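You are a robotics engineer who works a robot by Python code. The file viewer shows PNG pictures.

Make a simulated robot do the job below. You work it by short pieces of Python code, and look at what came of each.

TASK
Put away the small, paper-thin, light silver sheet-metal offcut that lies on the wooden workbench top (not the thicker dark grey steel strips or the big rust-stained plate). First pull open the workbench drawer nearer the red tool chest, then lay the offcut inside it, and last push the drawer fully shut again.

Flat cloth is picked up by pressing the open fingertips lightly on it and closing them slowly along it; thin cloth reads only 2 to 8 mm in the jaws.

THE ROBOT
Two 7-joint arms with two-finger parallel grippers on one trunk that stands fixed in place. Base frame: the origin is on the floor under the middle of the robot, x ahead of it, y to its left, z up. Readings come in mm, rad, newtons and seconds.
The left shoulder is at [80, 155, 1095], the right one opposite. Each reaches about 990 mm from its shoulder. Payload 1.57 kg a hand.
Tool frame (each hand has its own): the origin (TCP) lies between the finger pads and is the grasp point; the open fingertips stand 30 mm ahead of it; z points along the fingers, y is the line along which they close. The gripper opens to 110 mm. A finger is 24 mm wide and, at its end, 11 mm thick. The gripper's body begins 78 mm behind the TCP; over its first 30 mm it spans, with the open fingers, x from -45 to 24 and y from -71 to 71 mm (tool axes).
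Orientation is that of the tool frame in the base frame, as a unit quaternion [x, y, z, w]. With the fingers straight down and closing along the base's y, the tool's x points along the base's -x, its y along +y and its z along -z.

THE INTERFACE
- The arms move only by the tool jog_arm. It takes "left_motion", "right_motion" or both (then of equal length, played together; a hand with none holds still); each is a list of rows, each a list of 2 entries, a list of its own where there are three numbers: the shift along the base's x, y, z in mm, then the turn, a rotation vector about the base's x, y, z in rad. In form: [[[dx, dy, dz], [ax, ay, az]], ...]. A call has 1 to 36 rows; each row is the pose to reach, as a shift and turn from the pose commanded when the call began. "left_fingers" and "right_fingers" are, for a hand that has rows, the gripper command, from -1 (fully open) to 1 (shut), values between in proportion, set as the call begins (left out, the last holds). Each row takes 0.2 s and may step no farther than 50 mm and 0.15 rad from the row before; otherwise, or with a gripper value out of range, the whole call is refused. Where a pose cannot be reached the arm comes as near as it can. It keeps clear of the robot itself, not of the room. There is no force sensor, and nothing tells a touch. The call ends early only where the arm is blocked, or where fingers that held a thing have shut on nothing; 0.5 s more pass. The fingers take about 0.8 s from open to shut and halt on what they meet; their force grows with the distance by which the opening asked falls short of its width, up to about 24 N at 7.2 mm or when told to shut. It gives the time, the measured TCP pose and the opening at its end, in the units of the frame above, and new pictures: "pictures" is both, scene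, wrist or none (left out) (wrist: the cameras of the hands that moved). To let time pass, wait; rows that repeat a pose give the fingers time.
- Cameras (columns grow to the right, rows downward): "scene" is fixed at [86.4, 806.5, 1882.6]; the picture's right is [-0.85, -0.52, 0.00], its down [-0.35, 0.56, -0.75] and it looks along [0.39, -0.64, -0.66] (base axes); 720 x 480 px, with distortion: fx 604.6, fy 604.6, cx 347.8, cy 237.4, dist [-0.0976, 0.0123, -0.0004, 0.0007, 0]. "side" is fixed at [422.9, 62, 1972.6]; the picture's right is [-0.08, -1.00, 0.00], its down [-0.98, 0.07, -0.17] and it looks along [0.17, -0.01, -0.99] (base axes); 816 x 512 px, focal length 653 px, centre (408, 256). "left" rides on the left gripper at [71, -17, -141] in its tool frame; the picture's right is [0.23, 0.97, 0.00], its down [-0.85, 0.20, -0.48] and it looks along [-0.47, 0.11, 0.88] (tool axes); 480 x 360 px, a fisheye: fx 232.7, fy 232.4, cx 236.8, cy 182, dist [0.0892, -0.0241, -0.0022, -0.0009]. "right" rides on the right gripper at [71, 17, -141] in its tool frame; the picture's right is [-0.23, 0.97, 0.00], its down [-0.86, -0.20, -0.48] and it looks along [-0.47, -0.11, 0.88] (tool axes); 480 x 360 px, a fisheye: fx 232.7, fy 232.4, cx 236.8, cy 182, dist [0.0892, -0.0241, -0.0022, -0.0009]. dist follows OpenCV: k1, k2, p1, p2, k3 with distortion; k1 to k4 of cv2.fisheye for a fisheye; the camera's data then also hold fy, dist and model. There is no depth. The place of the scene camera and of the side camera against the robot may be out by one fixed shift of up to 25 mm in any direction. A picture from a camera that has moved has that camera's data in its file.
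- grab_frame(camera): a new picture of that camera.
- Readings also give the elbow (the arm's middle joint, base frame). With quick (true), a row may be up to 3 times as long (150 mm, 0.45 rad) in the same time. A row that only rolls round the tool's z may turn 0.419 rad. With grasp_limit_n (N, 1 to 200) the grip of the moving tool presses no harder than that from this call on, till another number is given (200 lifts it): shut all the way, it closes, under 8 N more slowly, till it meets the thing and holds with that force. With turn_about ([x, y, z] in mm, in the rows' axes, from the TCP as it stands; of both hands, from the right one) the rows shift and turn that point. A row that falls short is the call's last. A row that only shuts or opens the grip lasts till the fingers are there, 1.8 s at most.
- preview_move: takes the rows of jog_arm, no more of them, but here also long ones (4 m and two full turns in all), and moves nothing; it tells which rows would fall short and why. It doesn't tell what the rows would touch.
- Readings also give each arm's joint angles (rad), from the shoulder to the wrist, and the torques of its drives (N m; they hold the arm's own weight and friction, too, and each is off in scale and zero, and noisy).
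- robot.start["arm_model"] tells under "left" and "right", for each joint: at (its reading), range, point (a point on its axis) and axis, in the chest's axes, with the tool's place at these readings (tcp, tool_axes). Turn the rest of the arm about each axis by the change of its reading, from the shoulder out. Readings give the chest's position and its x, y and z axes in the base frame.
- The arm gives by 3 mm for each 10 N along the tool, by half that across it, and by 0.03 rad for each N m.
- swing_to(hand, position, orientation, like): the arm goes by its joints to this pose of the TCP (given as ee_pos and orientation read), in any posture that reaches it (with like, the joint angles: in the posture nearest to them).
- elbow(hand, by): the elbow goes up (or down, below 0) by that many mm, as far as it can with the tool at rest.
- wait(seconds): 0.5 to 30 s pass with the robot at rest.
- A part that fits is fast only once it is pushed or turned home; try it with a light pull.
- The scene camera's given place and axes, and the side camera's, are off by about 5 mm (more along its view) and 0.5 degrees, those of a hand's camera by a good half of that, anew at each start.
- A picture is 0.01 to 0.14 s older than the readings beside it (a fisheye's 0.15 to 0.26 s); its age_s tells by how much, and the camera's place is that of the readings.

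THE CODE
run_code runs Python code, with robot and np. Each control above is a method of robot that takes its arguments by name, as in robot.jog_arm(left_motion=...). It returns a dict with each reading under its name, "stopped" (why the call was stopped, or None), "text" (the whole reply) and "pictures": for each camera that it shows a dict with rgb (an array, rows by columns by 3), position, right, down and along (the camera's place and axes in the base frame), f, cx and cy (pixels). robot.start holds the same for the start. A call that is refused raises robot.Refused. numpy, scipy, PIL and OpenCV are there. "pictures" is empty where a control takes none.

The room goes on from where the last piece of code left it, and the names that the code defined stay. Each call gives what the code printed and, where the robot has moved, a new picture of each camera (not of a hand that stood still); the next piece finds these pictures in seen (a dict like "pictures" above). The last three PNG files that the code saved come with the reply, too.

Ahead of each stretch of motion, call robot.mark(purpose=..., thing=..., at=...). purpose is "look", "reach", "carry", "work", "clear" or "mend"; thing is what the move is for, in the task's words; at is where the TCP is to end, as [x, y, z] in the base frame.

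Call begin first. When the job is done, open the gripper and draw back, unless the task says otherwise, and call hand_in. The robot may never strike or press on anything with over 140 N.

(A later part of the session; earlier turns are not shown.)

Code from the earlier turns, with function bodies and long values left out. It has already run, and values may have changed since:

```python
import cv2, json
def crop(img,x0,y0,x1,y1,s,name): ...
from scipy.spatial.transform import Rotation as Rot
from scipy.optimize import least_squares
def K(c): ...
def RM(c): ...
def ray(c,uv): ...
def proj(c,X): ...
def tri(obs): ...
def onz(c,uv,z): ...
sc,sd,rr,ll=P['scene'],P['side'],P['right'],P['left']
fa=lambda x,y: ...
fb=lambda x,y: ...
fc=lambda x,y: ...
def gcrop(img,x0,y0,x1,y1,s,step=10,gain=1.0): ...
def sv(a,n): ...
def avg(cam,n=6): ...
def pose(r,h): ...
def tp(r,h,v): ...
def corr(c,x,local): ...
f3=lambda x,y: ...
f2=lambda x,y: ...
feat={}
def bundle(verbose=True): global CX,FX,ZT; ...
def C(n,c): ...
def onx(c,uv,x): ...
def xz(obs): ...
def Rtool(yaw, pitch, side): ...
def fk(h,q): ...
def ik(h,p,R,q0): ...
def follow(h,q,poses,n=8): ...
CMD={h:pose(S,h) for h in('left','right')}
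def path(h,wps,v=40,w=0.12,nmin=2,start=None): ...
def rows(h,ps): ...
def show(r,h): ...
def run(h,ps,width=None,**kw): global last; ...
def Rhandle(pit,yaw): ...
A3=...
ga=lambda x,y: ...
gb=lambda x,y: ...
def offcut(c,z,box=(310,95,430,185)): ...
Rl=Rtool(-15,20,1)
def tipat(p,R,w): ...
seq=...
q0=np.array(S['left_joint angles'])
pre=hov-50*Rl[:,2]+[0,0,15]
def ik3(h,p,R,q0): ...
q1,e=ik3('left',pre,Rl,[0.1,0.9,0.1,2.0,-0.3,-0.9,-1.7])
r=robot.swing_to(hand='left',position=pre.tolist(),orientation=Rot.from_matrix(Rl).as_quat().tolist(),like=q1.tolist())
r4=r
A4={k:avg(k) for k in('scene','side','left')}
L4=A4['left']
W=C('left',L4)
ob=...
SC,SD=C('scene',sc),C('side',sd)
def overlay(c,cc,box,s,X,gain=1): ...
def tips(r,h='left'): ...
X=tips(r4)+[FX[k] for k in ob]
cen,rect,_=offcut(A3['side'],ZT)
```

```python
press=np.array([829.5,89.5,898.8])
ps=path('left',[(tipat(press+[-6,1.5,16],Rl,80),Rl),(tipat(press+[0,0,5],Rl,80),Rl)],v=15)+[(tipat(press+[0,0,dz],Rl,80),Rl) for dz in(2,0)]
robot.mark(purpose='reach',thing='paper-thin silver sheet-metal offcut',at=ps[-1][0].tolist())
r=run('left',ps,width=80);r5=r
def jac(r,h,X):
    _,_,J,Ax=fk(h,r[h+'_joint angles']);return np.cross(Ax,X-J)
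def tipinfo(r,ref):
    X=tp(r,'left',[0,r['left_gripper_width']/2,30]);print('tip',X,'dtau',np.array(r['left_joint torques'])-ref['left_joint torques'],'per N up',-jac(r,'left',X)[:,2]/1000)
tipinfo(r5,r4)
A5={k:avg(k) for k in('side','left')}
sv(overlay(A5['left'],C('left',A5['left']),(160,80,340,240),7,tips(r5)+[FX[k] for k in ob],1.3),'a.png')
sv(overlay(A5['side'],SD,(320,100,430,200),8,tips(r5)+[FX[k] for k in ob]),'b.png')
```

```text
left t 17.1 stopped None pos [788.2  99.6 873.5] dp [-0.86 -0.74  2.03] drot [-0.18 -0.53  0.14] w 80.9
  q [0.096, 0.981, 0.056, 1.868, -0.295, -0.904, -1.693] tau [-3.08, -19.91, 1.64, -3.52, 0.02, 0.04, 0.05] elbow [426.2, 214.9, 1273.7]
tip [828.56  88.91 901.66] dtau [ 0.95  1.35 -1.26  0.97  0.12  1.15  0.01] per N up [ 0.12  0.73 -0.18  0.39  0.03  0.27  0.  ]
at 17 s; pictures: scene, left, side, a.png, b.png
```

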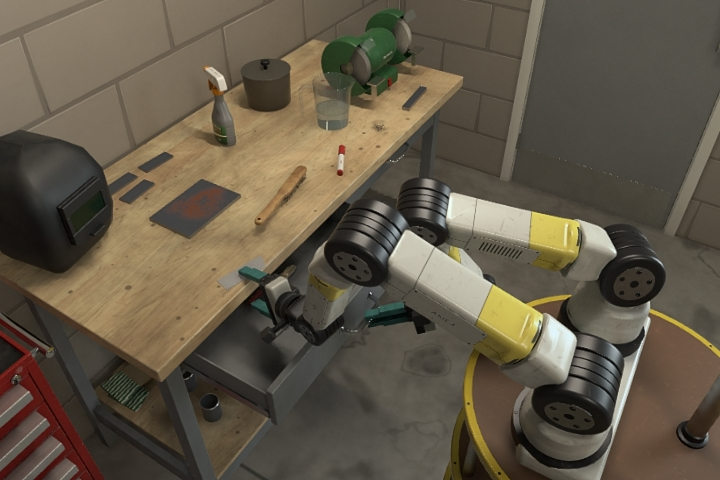

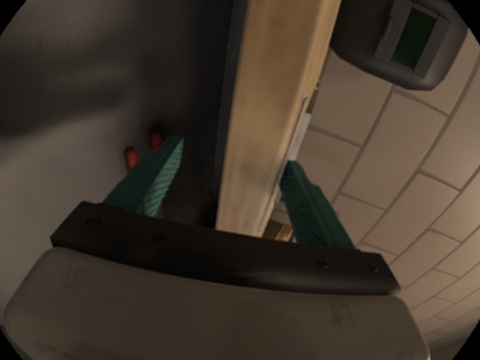

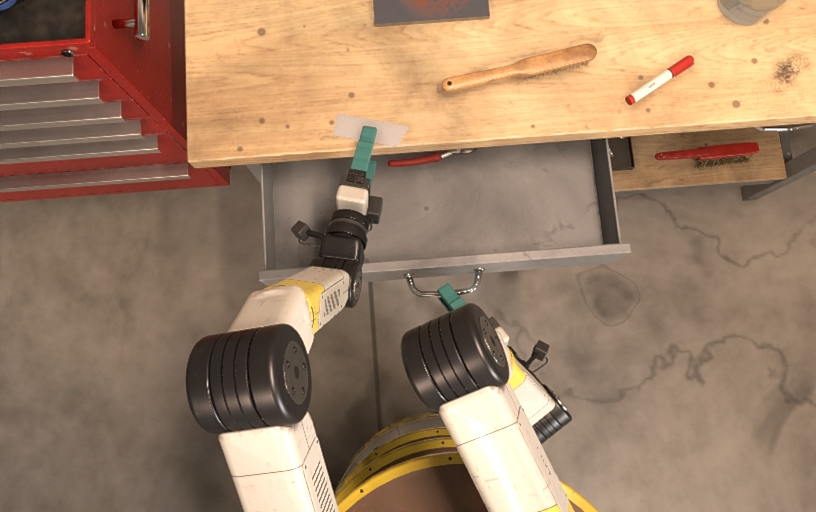

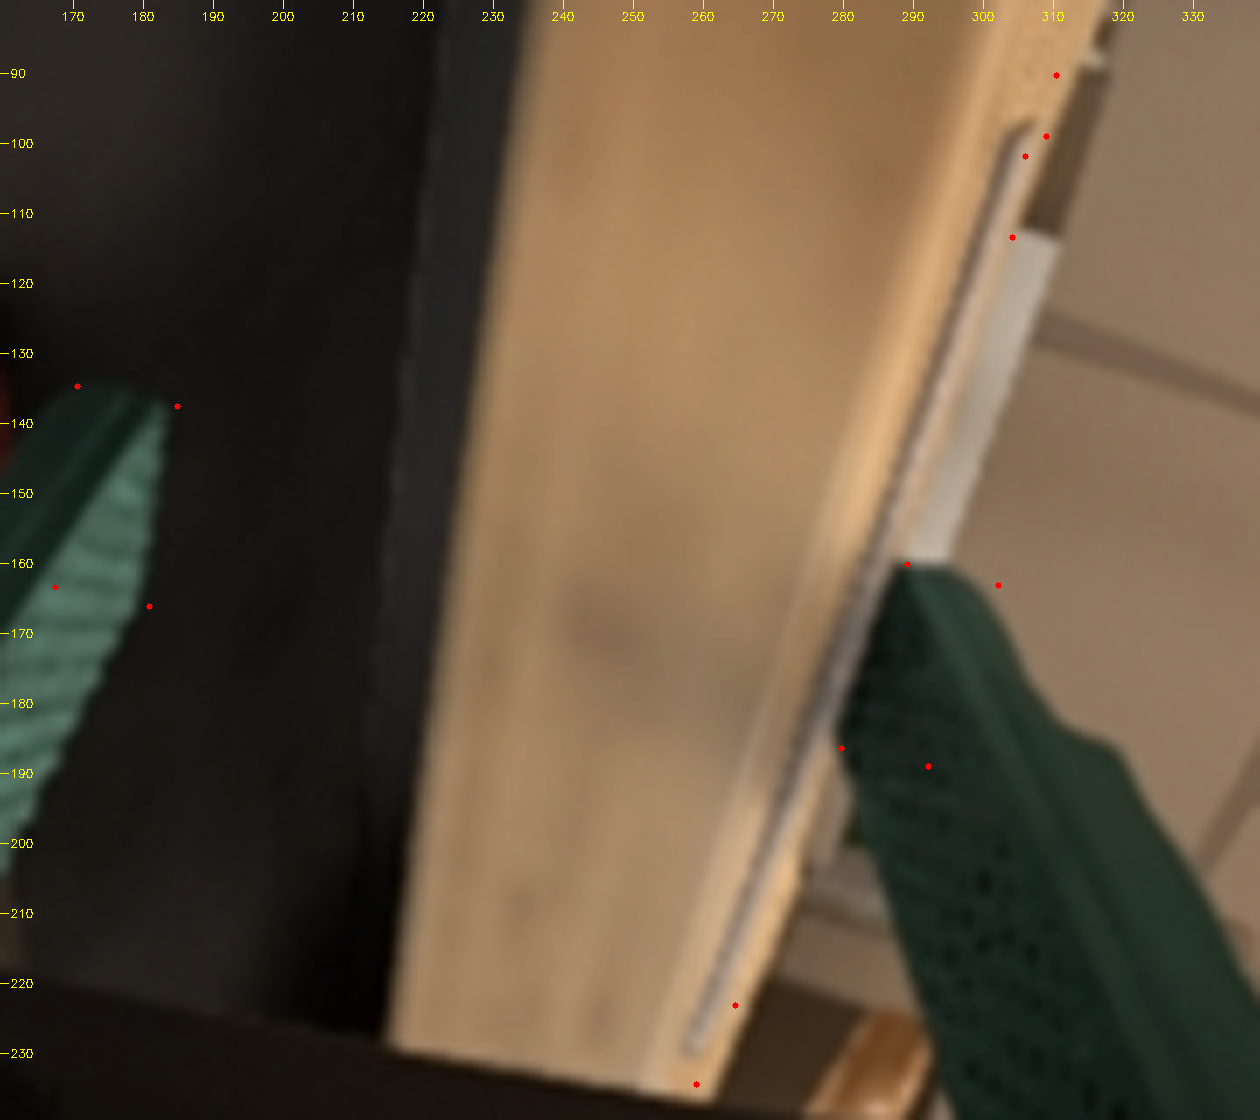

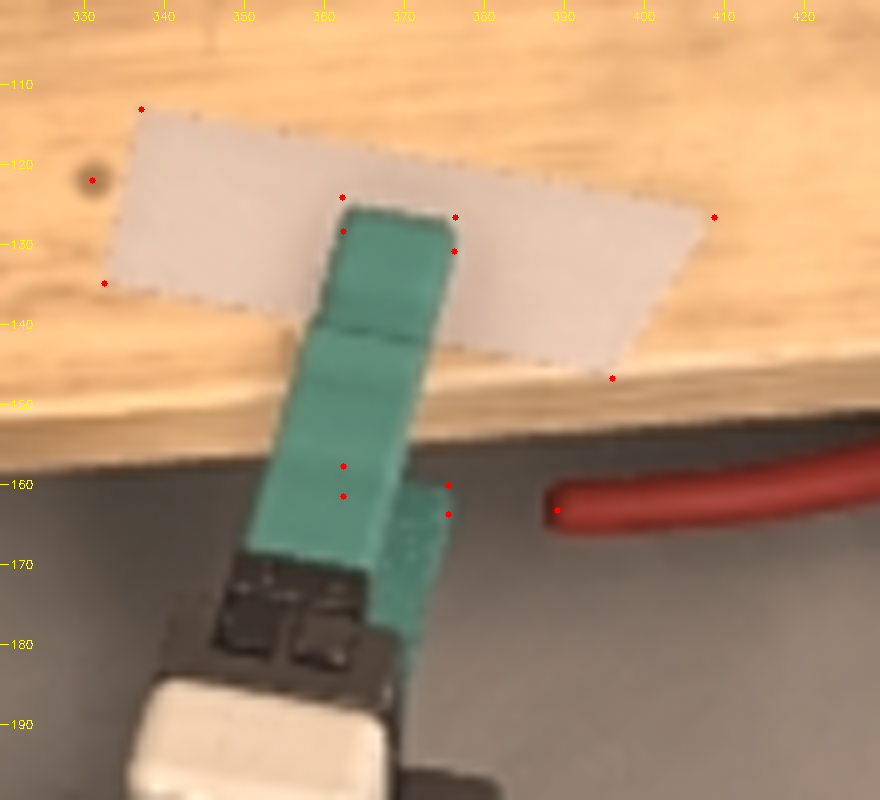

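```python
ps=[(tipat(press+[dx,0,-0.7],Rl,80),Rl) for dx in(-0.5,-4,-8.5,-13,-17.5,-21,-23)]
robot.mark(purpose='work',thing='paper-thin silver sheet-metal offcut (slide one end over the bench edge)',at=ps[-1][0].tolist())
r=run('left',ps);r6=r;tipinfo(r6,r4)
A6={k:avg(k) for k in('side','left','scene')}
sv(overlay(A6['left'],C('left',A6['left']),(160,80,340,250),6,tips(r6),1.3),'a.png')
sv(overlay(A6['side'],SD,(320,100,430,200),10,tips(r6)+[FX[k]-[23,0,0] for k in list(ob)[:4]]),'b.png')
```

```text
left t 18.8 stopped None pos [767.5 100.4 873.4] dp [1.44 0.06 2.63] drot [-0.33 -0.76  0.17] w 81.2
  q [0.108, 0.965, 0.065, 1.943, -0.286, -0.962, -1.719] tau [-4.09, -19.23, 1.82, -1.54, 0.04, 0.43, 0.06] elbow [421.7, 220.8, 1281.2]
tip [807.8   89.79 901.89] dtau [-0.06  2.03 -1.08  2.95  0.14  1.54  0.02] per N up [ 0.12  0.71 -0.18  0.37  0.03  0.27  0.  ]
at 19 s; pictures: scene, left, side, a.png, b.png
```

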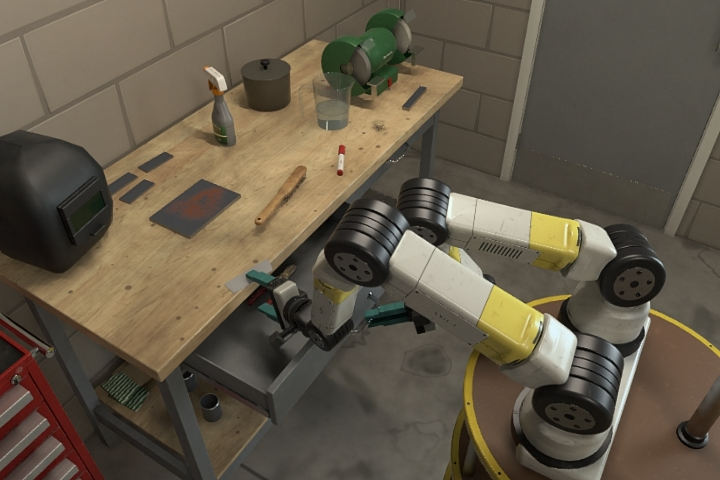

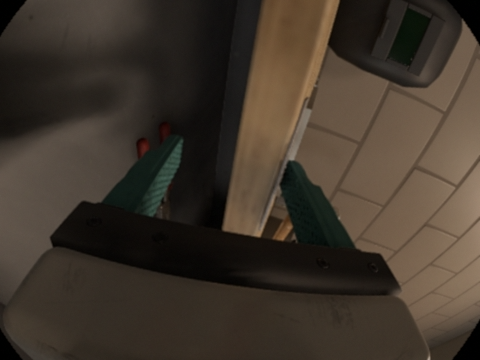

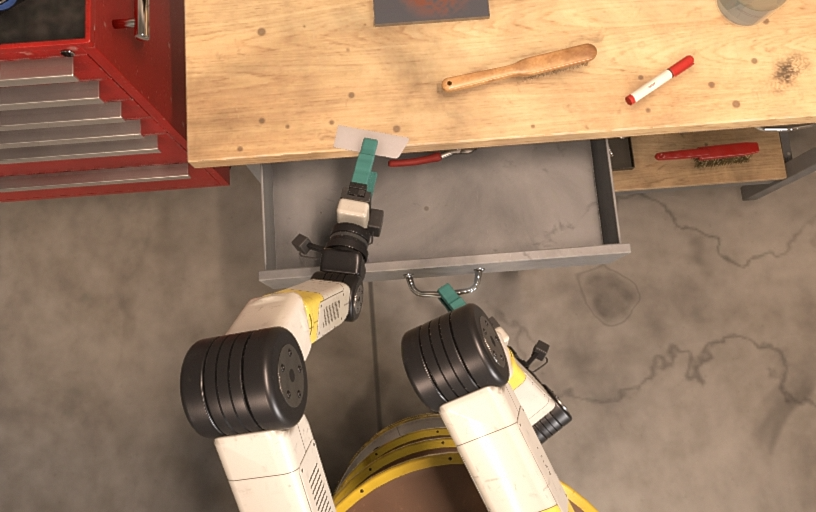

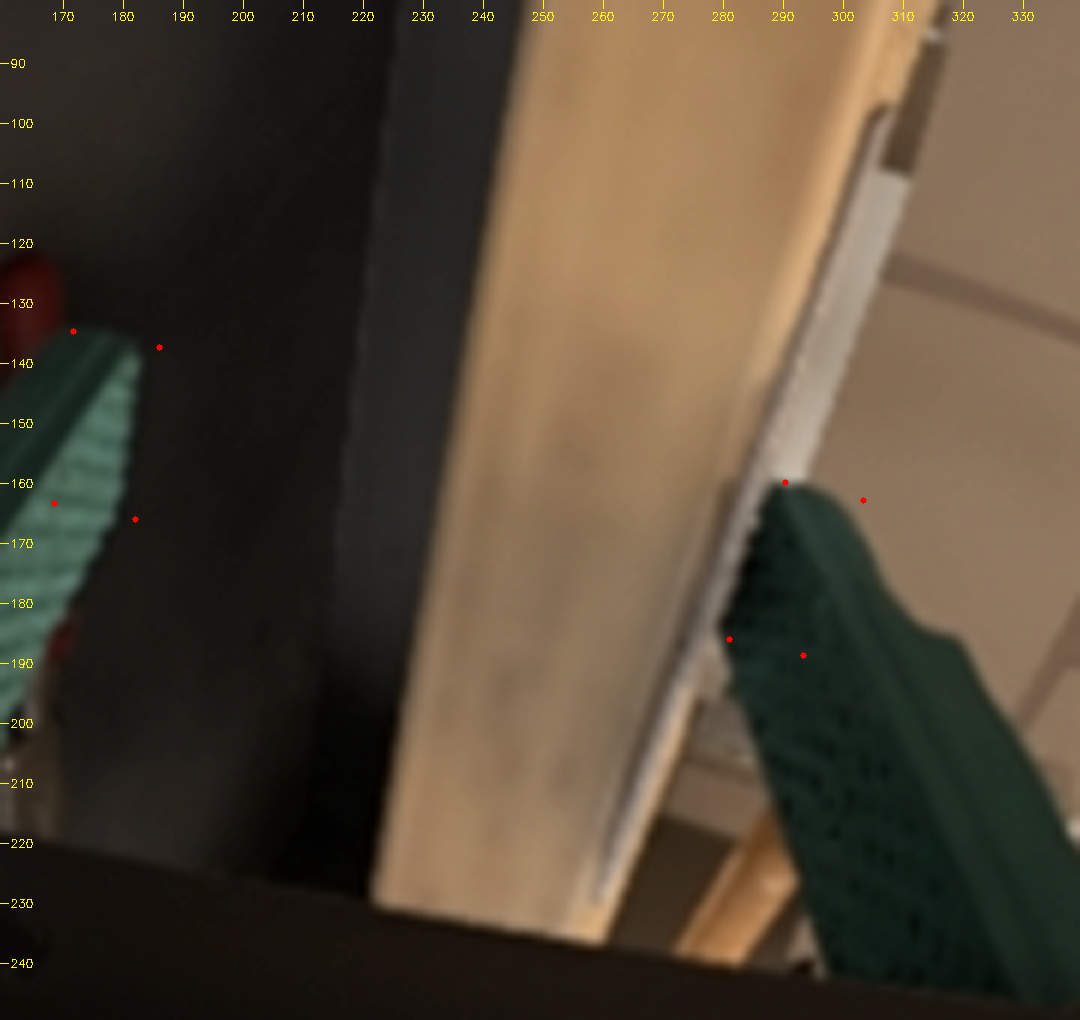

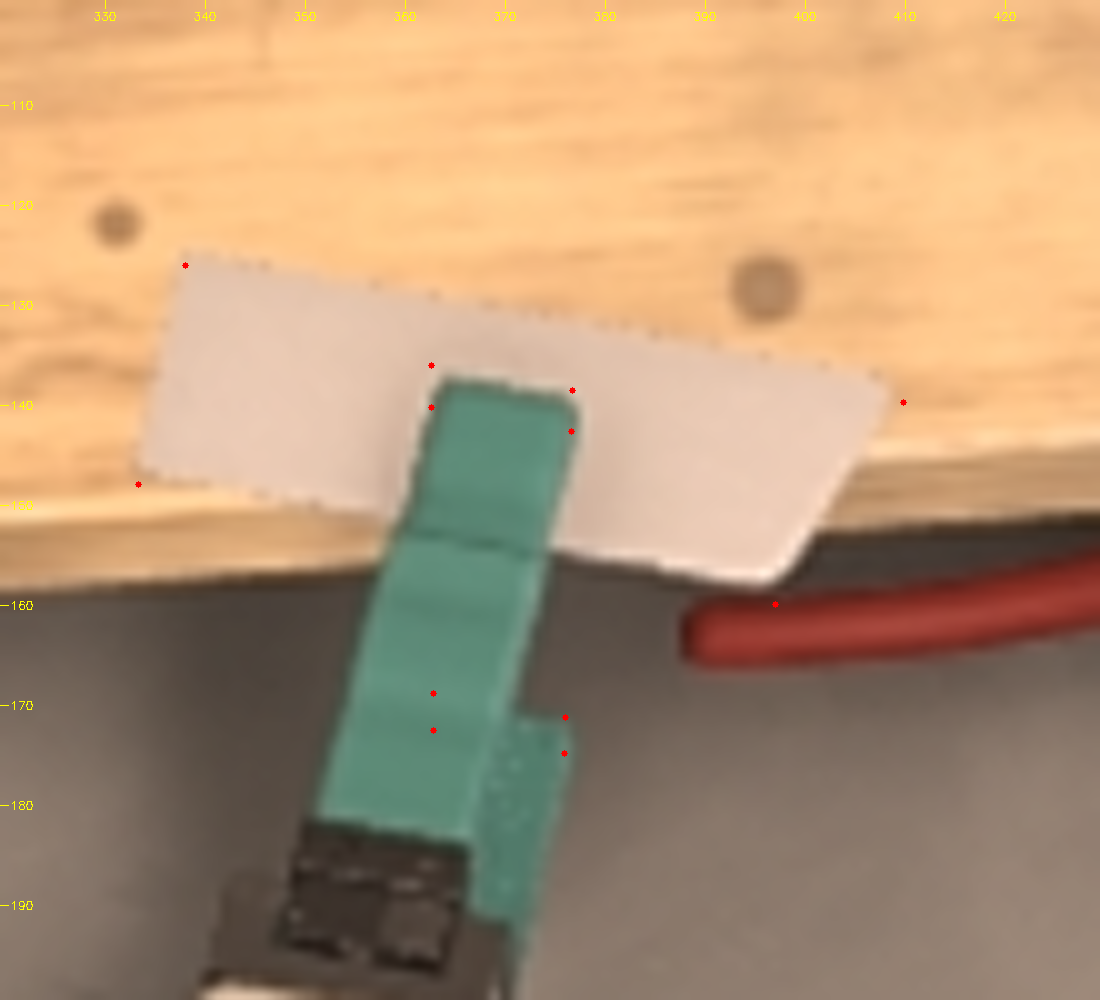

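```python
Rq=Rtool(-15,15,1)
ptip=np.array([792,50.5,907]);pin=tipat(ptip,Rq,0)
ps=[(tipat(press+[-25.5,0,-0.3],Rl,80),Rl),(tipat(press+[-25.5,0,5],Rl,80),Rl)]
ps+=path('left',[(tipat(press+[-28,-6,18],Rl,80),Rtool(-15,19,1)),(pin,Rq)],v=15,start=ps[-1])
for p,R in ps: print(p+R@[12,-40,30],p+R@[0,40,30])
robot.mark(purpose='reach',thing='overhanging end of the silver sheet-metal offcut',at=pin.tolist())
r=run('left',ps);r7=r;tipinfo(r7,r4)
A7={k:avg(k) for k in('side','left','scene')}
X=tips(r7)+[FX[k]-[23,0,0] for k in list(ob)[:4]]+[tp(r7,'left',[sx,-7,30]) for sx in(-12,12)]
print(X[-2:])
sv(overlay(A7['left'],C('left',A7['left']),(150,30,330,230),5,X,1.3),'a.png')
sv(overlay(A7['side'],SD,(320,100,430,200),10,X),'b.png')
sv(overlay(A7['scene'],SC,(210,240,310,320),11,X,1.3),'c.png')
```

```text
[780.68 108.17 823.32] [804.   89.5 898.5]
[780.68 108.17 828.62] [804.   89.5 903.8]
[779.56 105.86 834.77] [802.34  87.33 910.14]
[779.29  99.54 845.05] [800.85  81.34 920.86]
[780.35  91.02 853.84] [800.46  73.21 930.15]
[781.94  80.39 861.49] [800.59  62.97 938.25]
[783.86  70.33 866.4 ] [801.34  53.22 943.51]
[785.11  64.77 868.36] [802.    47.82 945.64]
left t 20.9 stopped None pos [762.9  57.6 915.3] dp [-1.11 -0.4   0.54] drot [0.06 0.4  0.05] w 79.9
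  q [0.028, 0.908, 0.082, 1.991, -0.19, -1.018, -1.754] tau [-4.17, -22.95, 3.19, -4.08, -0.16, -1.27, 0.04] elbow [412.1, 194.3, 1303.4]
tip [801.1   47.43 945.85] dtau [-0.14 -1.69  0.29  0.41 -0.06 -0.16  0.  ] per N up [ 0.11  0.71 -0.17  0.38  0.04  0.27 -0.  ]
[array([785.95,  39.01, 900.59]), array([792.14,  62.2 , 900.57])]
at 21 s; pictures: scene, left, side, a.png, b.png, c.png
```

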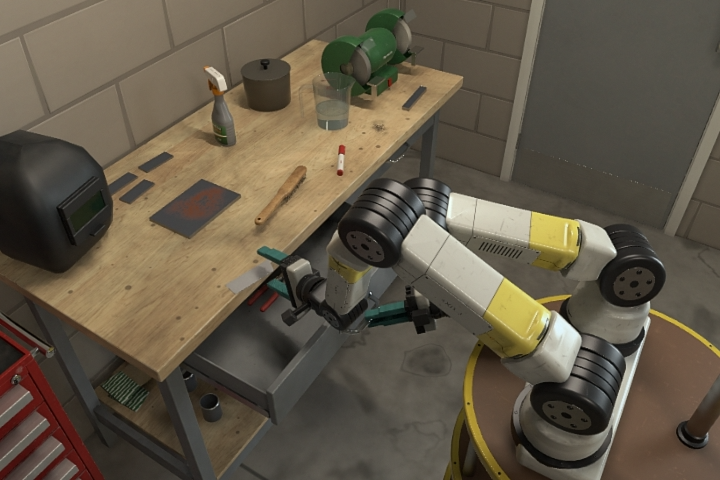

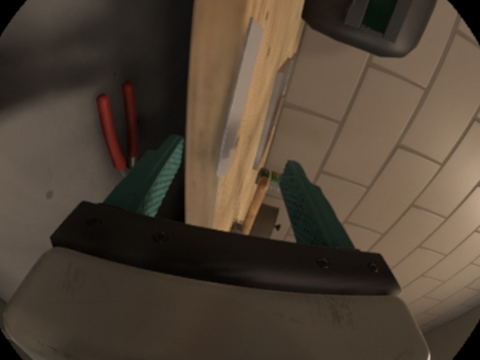

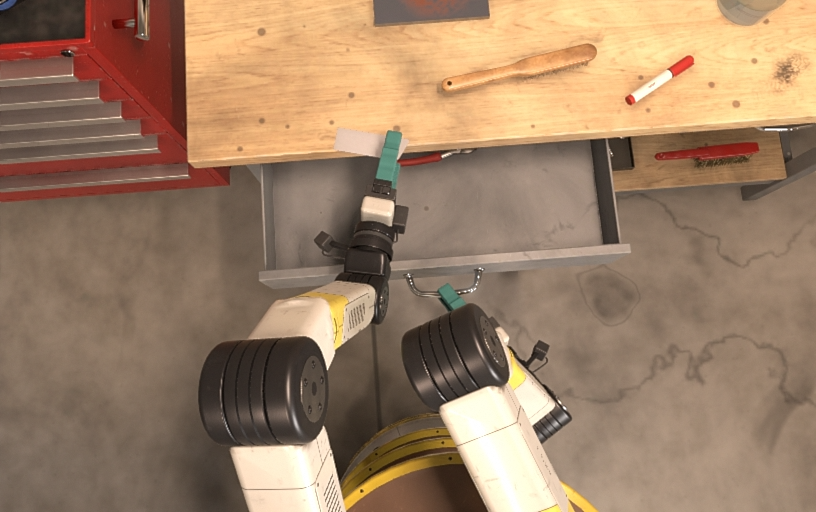

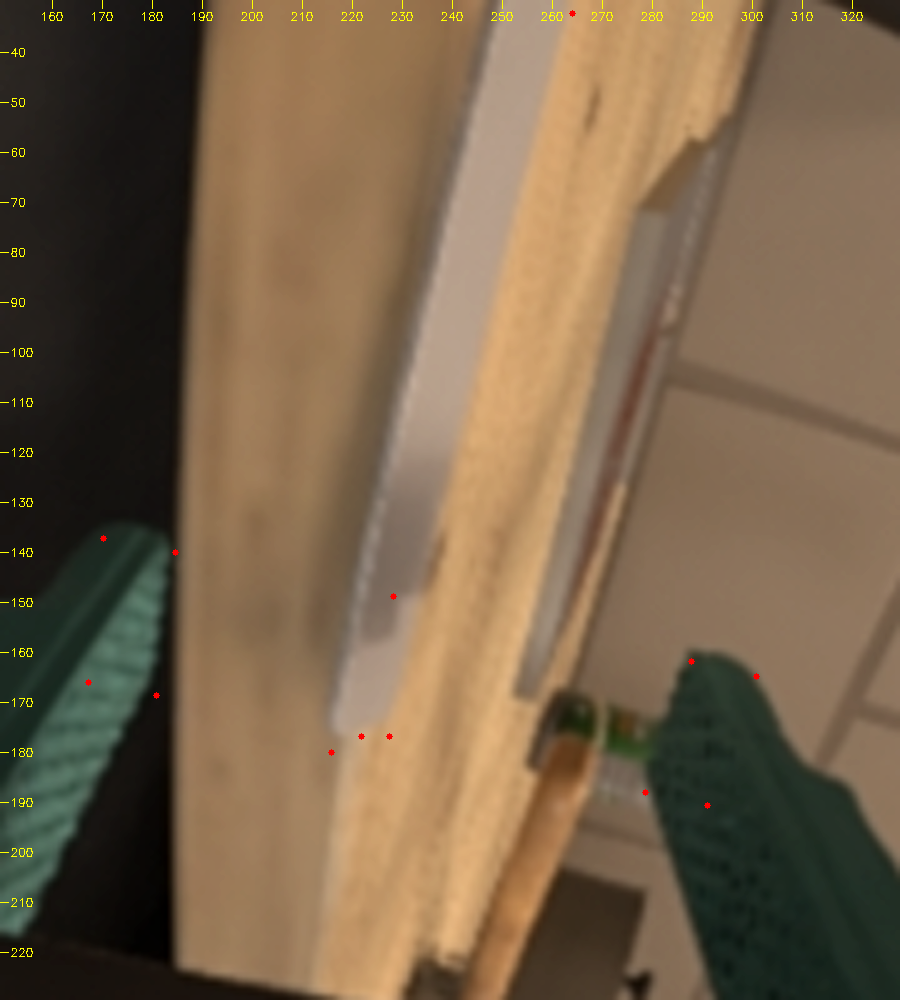

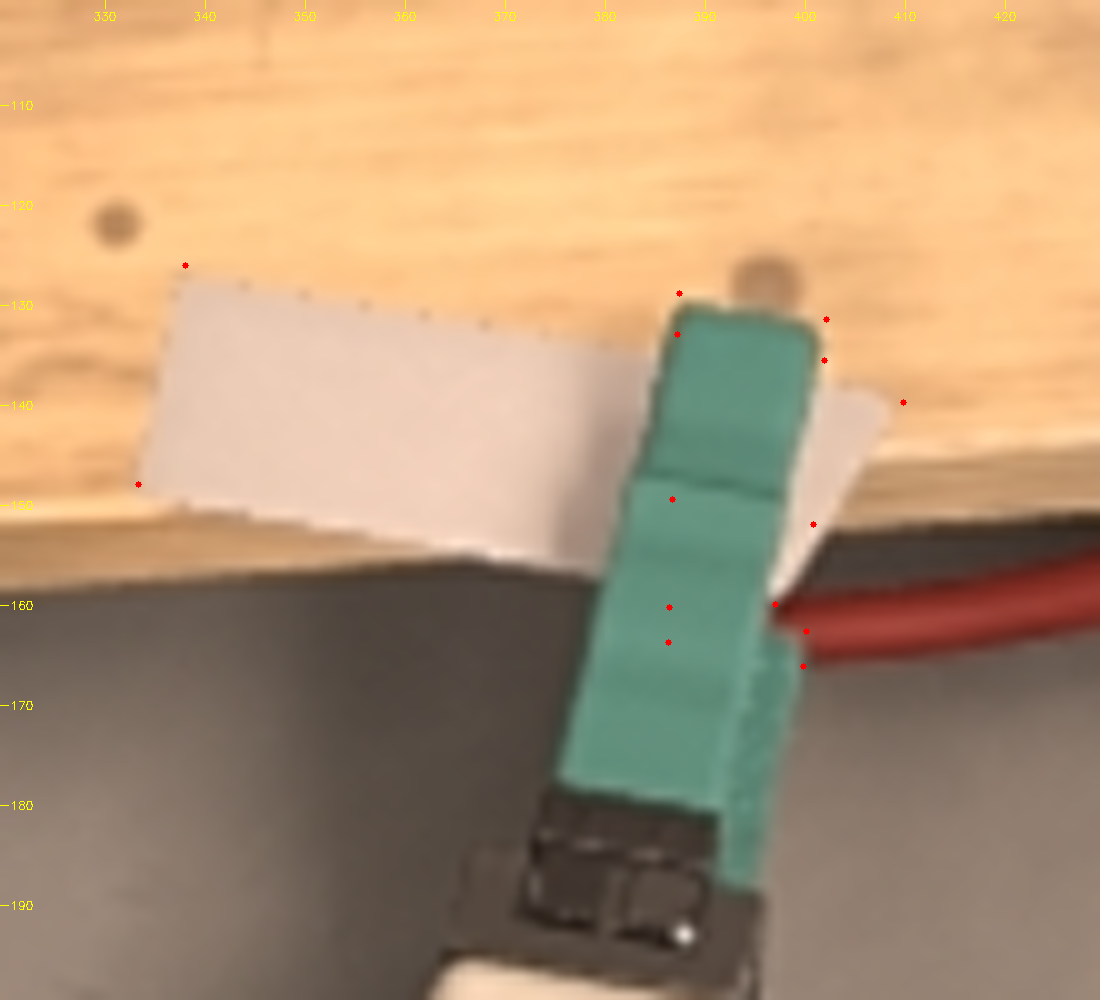

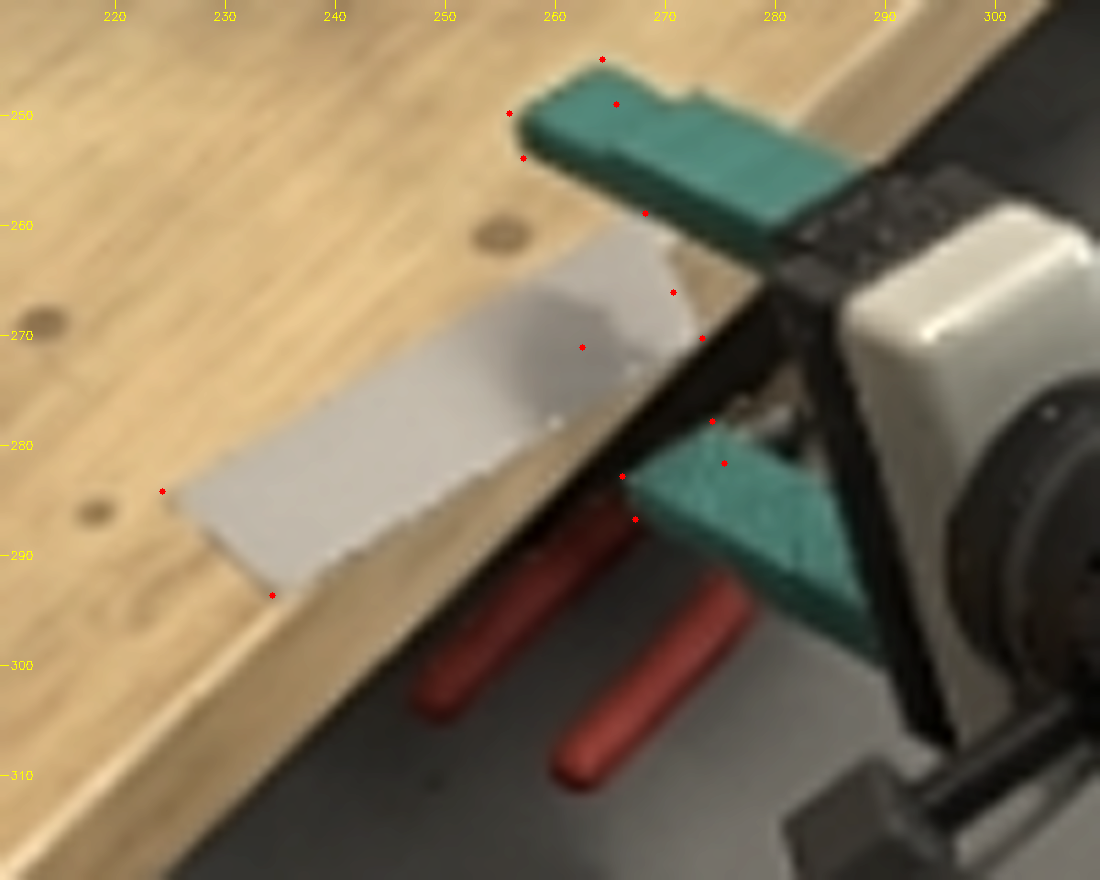

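```python
pin2=pin+[1.3,2,0]
r=run('left',[(pin2,Rq)],width=0);r8=r;tipinfo(r8,r7)
A8={k:avg(k) for k in('side','left','scene')}
sv(gcrop(A8['left']['rgb'],140,0,340,250,4,20,1.3),'a.png')
sv(overlay(A8['side'],SD,(320,100,430,200),8,tips(r8)),'b.png')
```

```text
left t 22.3 stopped None pos [765.   61.  915.4] dp [-0.31  1.    0.64] drot [-0.07  0.19  0.18] w 1.4
  q [0.033, 0.913, 0.082, 1.986, -0.197, -1.023, -1.749] tau [-4.03, -22.51, 3.19, -4.67, -0.21, -1.28, 0.09] elbow [413.9, 196.8, 1301.9]
tip [793.16  53.53 908.23] dtau [ 0.14  0.44  0.   -0.59 -0.05 -0.01  0.05] per N up [ 0.11  0.7  -0.17  0.37  0.04  0.26  0.  ]
at 22 s; pictures: scene, left, side, a.png, b.png
```

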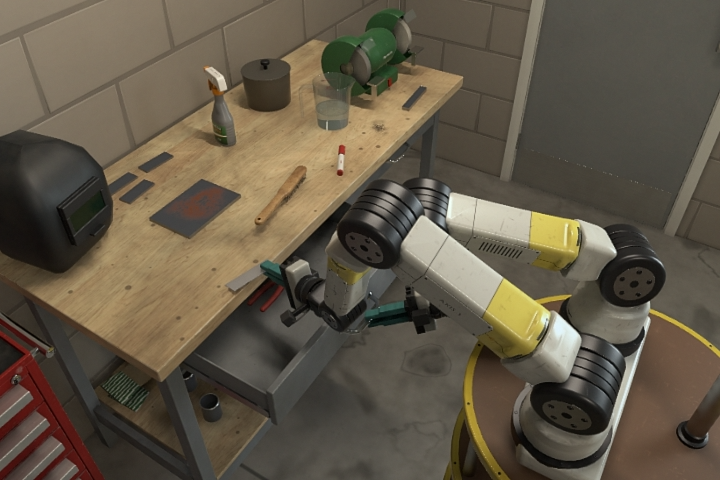

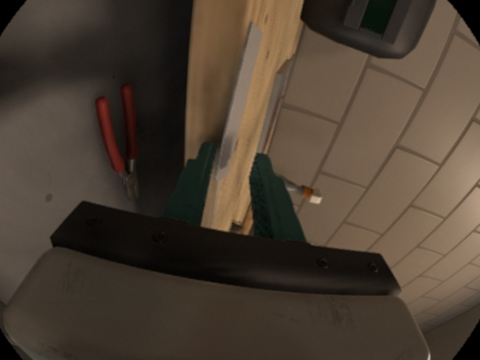

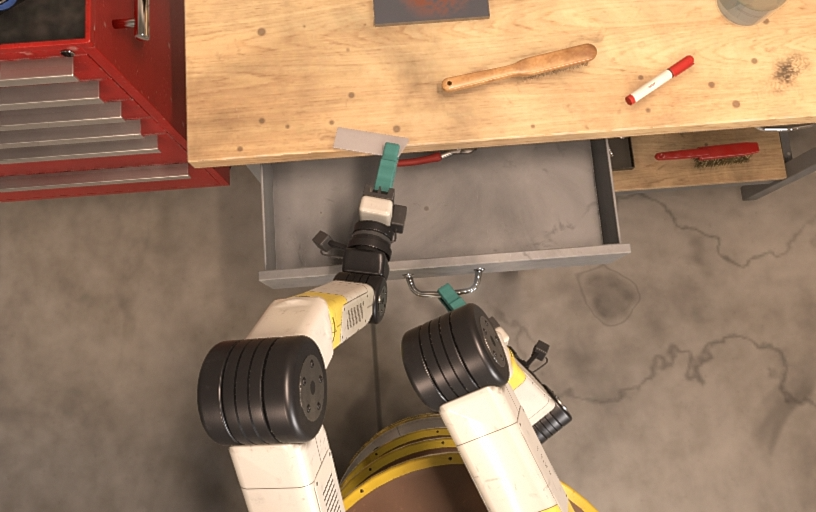

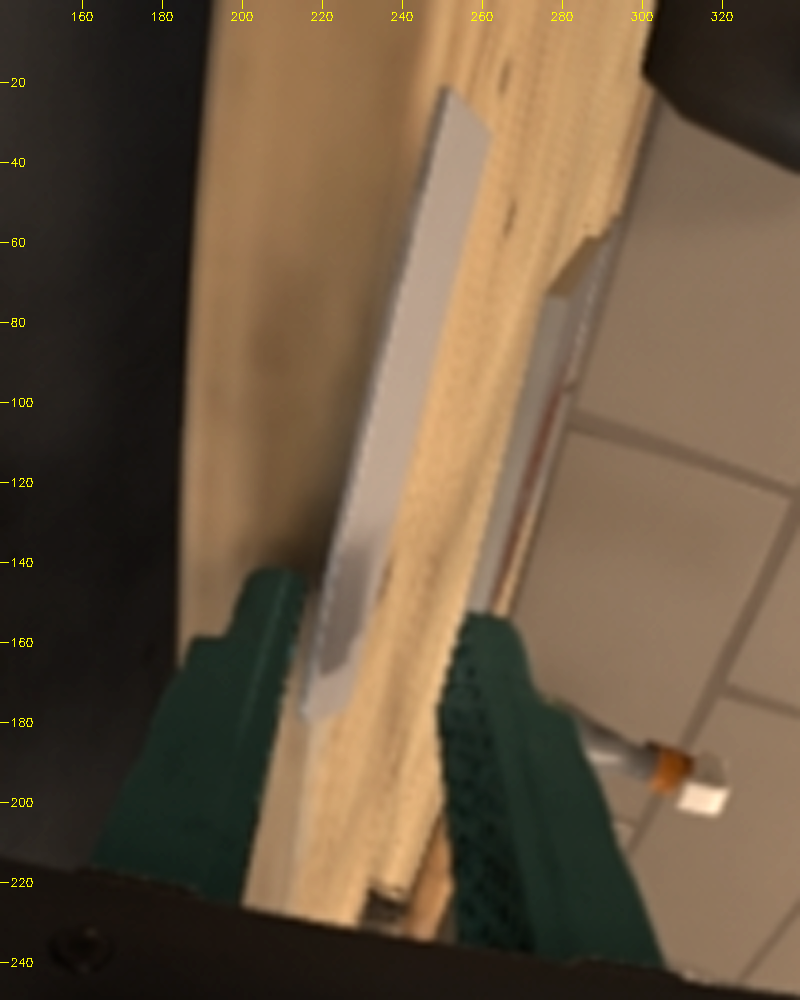

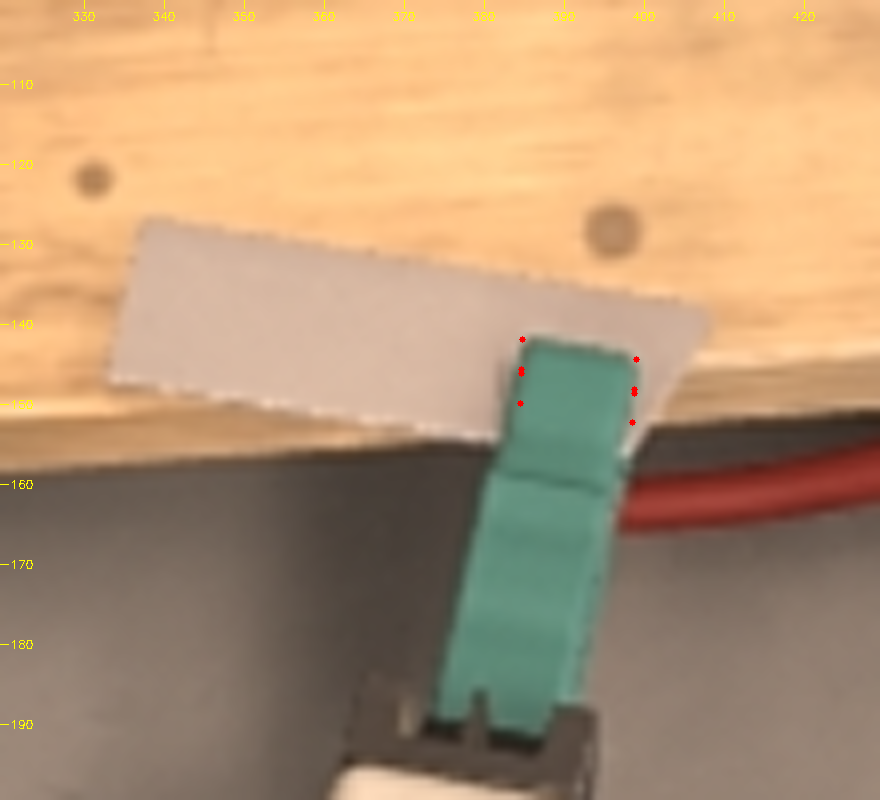

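```python
def tool_pt(r,c,uv):
    p,R=pose(r,'left');o,d=ray(c,uv);n=R[:,1];X=o+d*((p-o)@n)/(d@n);return R.T@(X-p)
OC=np.array([tool_pt(r8,SD,uv) for uv in((332.8,147),(337.3,126.2),(408.7,138.5),(397,158))]);print(OC)
def boxpts(x,y,z,n=7): return np.array(np.meshgrid(np.linspace(*x,n),np.linspace(*y,n),np.linspace(*z,n))).reshape(3,-1).T
def cyl(r,z0,z1): return np.array([[r*np.cos(a),r*np.sin(a),z] for a in np.linspace(0,6.28,24) for z in np.linspace(z0,z1,10)])
def parts(w,held=True):
    d={'finger':np.r_[boxpts((-12,12),(-w/2-17,w/2+17),(-78,3)),boxpts((-12,12),(-w/2-11,w/2+11),(3,30))],'body':boxpts((-45,26),(-60,60),(-135,-78),11),'flange':cyl(42,-200,-135),'wrist':cyl(58,-290,-195),'cam':boxpts((45,105),(-45,10),(-200,-125))}
    if held:d['offcut']=boxpts((-20,98),(0,0),(15,55))
    return d
BX={'bench':([795,-1100,862],[1500,400,900]),'front':([590,-350,741],[613,297,857]),'sidewall':([600,281,741],[1100,290,850]),'pliers':([790,-110,747],[880,72,766])}
def clear(p,R,w,held=True):
    out=[]
    for b,(lo,hi) in BX.items():
        m=min((np.linalg.norm(np.maximum(0,np.maximum(np.array(lo)-(p+v@R.T),(p+v@R.T)-np.array(hi))),axis=1).min(),k) for k,v in parts(w,held).items());out.append('%s:%s %.0f'%(b,m[1],m[0]))
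    return out
def edgeat(e,R): return np.array(e,float)-54*R[:,2]
Rp=Rtool(-5,48,1)
wps=[(edgeat([800,50,920],Rtool(-15,17,1)),Rtool(-15,17,1)),(edgeat([750,62,915],Rtool(-12,24,1)),Rtool(-12,24,1)),(edgeat([748,80,860],Rtool(-8,36,1)),Rtool(-8,36,1)),(edgeat([785,96,795],Rtool(-5,46,1)),Rtool(-5,46,1)),(edgeat([810,100,760],Rp),Rp)]
ps=path('left',wps,v=22,w=0.07);q=np.array(r8['left_joint angles'])
for p,R in ps:
    q,e=ik3('left',p,R,q);print(p,q[4:],clear(p,R,1))
print(robot.preview_move(left_motion=rows('left',ps))['text'])
print(FX['d_spot'],FX['d_BL'])
print(tri([(SD,ga(423,397)),(C('left',L4),f3(116,102)),(SC,gb(459,735))]),tri([(SD,ga(739,384)),(C('left',A7['left']),(49.5,194)),(SC,gb(666,520))]))
```

```text
[[ 95.8    0.    10.27]
 [ 97.66  -0.    52.48]
 [-24.67   0.    52.85]
 [-12.45   0.    10.85]]
[760.19  61.21 925.89] [-0.2  -0.99 -1.75] ['bench:finger 10', 'front:body 44', 'sidewall:cam 107', 'pliers:finger 141']
[746.18  64.08 936.01] [-0.18 -0.96 -1.75] ['bench:offcut 19', 'front:body 53', 'sidewall:cam 115', 'pliers:finger 151']
[720.76  67.67 936.71] [-0.12 -0.94 -1.77] ['bench:offcut 17', 'front:body 51', 'sidewall:cam 119', 'pliers:offcut 152']
[702.26  71.6  936.96] [-0.07 -0.91 -1.79] ['bench:offcut 27', 'front:body 56', 'sidewall:cam 124', 'pliers:offcut 153']
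[701.95  75.6  932.34] [-0.02 -0.82 -1.8 ] ['bench:offcut 27', 'front:body 57', 'sidewall:cam 126', 'pliers:offcut 147']
[702.69  79.77 918.12] [ 0.02 -0.75 -1.83] ['bench:offcut 29', 'front:body 49', 'sidewall:offcut 120', 'pliers:offcut 131']
[703.9   83.92 900.49] [ 0.08 -0.69 -1.86] ['bench:offcut 31', 'front:body 37', 'sidewall:offcut 109', 'pliers:offcut 112']
[706.61  87.9  884.87] [ 0.13 -0.63 -1.89] ['bench:offcut 34', 'front:body 27', 'sidewall:offcut 101', 'pliers:offcut 95']
[716.86  92.02 868.86] [ 0.17 -0.56 -1.93] ['bench:offcut 38', 'front:body 16', 'sidewall:offcut 93', 'pliers:offcut 75']
[731.67  95.9  852.18] [ 0.24 -0.48 -1.98] ['bench:finger 39', 'front:body 15', 'sidewall:cam 87', 'pliers:offcut 53']
[746.26  99.   835.6 ] [ 0.33 -0.4  -2.07] ['bench:finger 37', 'front:body 18', 'sidewall:cam 80', 'pliers:offcut 31']
[758.75 101.23 819.45] [ 0.36 -0.36 -2.11] ['bench:finger 37', 'front:body 18', 'sidewall:cam 71', 'pliers:offcut 15']
[768.89 102.62 806.56] [ 0.39 -0.34 -2.14] ['bench:body 32', 'front:body 19', 'sidewall:cam 66', 'pliers:offcut 7']
[774.   103.15 800.13] [ 0.4  -0.32 -2.16] ['bench:body 26', 'front:body 23', 'sidewall:cam 64', 'pliers:offcut 8']
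every row is in reach
[724.16  -2.25 748.49] [595.18 294.08 742.14]
(array([730.86, 196.87, 749.68]), [array([-0.2, -0.1]), array([-0.7,  0.7]), array([-0.1, -0.1])]) (array([726.05,  -2.6 , 744.88]), [array([ 0. , -0.6]), array([0.1, 2.1]), array([-0.4,  0.6])])
at 22 s; pictures: scene, side
```

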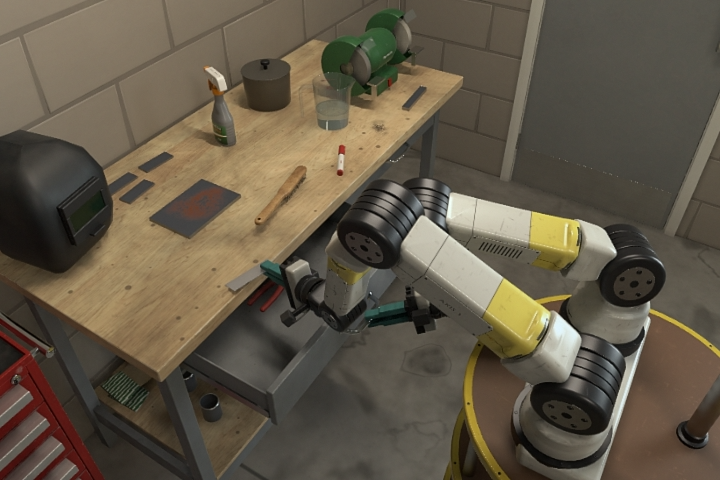

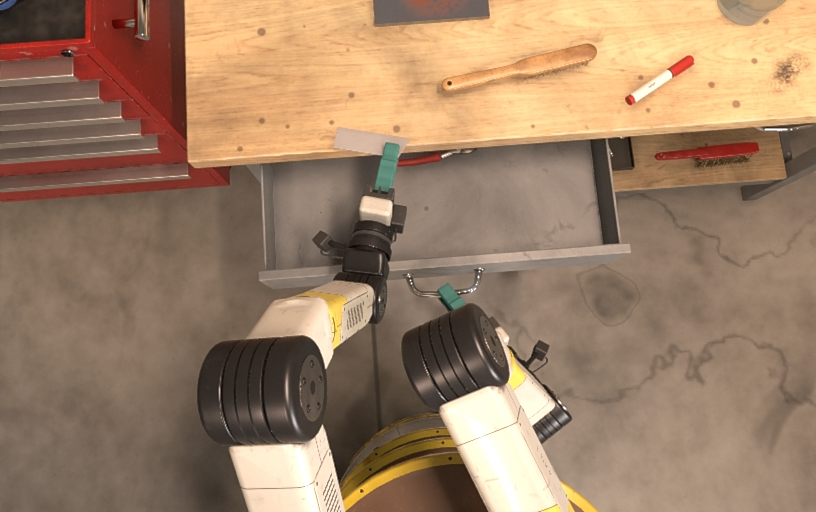

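```python
def edgeat(e,R): return np.array(e,float)-52.5*R[:,2]
Rp=Rtool(-6,49,1)
def E(e,y,p): R=Rtool(y,p,1);return (edgeat(e,R),R)
wps=[E([800,50,921],-15,17),E([754,68,916],-12,27),E([755,95,860],-9,40),E([788,118,797],-6,48),E([810,124,757],-6,49)]
ps=path('left',wps,v=22,w=0.07);q=np.array(r8['left_joint angles'])
for p,R in ps:
    q,e=ik3('left',p,R,q);print(p,q[4:],clear(p,R,1))
pv=robot.preview_move(left_motion=rows('left',ps))['text'];print(pv)
ok=min(float(s.split()[-1]) for p,R in ps[2:] for s in clear(p,R,1))>12
if ok and 'every row' in pv:
    robot.mark(purpose='carry',thing='silver sheet-metal offcut into the open drawer',at=E([812,124,749],-6,49)[0].tolist())
    r=run('left',ps);r9=r
    A9={k:avg(k) for k in('side','left','scene')}
    X=[tp(r9,'left',v) for v in OC];print(X)
    sv(overlay(A9['left'],C('left',A9['left']),(60,0,380,250),4,X,2.0),'a.png')
    sv(overlay(A9['side'],SD,(270,120,420,260),7,X),'b.png')
    sv(overlay(A9['scene'],SC,(180,260,330,400),7,X,1.5),'c.png')
```

```text
[759.99  61.   926.53] [-0.2  -0.99 -1.75] ['bench:finger 10', 'front:body 45', 'sidewall:cam 108', 'pliers:finger 141']
[746.77  64.13 937.13] [-0.17 -0.94 -1.75] ['bench:offcut 20', 'front:body 55', 'sidewall:cam 117', 'pliers:finger 152']
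[725.96  69.28 938.97] [-0.12 -0.89 -1.77] ['bench:offcut 18', 'front:body 56', 'sidewall:cam 122', 'pliers:offcut 153']
[709.77  75.54 939.78] [-0.07 -0.82 -1.78] ['bench:offcut 22', 'front:body 63', 'sidewall:cam 127', 'pliers:offcut 153']
[708.57  81.95 936.93] [-0.03 -0.72 -1.8 ] ['bench:offcut 22', 'front:body 66', 'sidewall:offcut 127', 'pliers:offcut 148']
[710.17  89.03 923.99] [ 0.   -0.64 -1.83] ['bench:offcut 22', 'front:body 60', 'sidewall:offcut 113', 'pliers:offcut 133']
[712.83  96.24 906.28] [ 0.05 -0.56 -1.86] ['bench:offcut 23', 'front:body 49', 'sidewall:offcut 98', 'pliers:offcut 113']
[716.5  103.   889.73] [ 0.1  -0.49 -1.9 ] ['bench:offcut 24', 'front:body 38', 'sidewall:offcut 87', 'pliers:offcut 95']
[725.84 109.88 873.15] [ 0.14 -0.43 -1.94] ['bench:offcut 30', 'front:body 27', 'sidewall:offcut 77', 'pliers:offcut 76']
[739.22 116.37 855.44] [ 0.21 -0.37 -2.  ] ['bench:finger 32', 'front:body 26', 'sidewall:offcut 69', 'pliers:offcut 56']
[752.22 121.38 837.37] [ 0.31 -0.31 -2.1 ] ['bench:finger 31', 'front:body 27', 'sidewall:offcut 63', 'pliers:offcut 40']
[763.08 124.82 819.15] [ 0.31 -0.29 -2.11] ['bench:finger 34', 'front:body 24', 'sidewall:cam 51', 'pliers:offcut 31']
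[771.56 126.88 804.2 ] [ 0.31 -0.28 -2.12] ['bench:body 27', 'front:body 23', 'sidewall:cam 42', 'pliers:offcut 31']
[775.75 127.6  796.62] [ 0.32 -0.27 -2.13] ['bench:body 22', 'front:body 25', 'sidewall:cam 39', 'pliers:offcut 32']
every row is in reach
left t 25.6 stopped None pos [776.8 126.6 798.6] dp [ 1.05 -1.    1.98] drot [-0.05 -0.23 -0.16] w 1.2
  q [-0.026, 0.986, -0.054, 1.709, 0.051, -0.272, -1.777] tau [-5.03, -24.21, 1.57, -5.8, 0.05, -0.86, 0.05] elbow [429.2, 176.6, 1279.3]
[array([793.81, 221.12, 790.84]), array([821.67, 219.97, 759.1 ]), array([808.79,  98.32, 758.86]), array([782.57, 113.45, 790.45])]
at 26 s; pictures: scene, left, side, a.png, b.png, c.png
```

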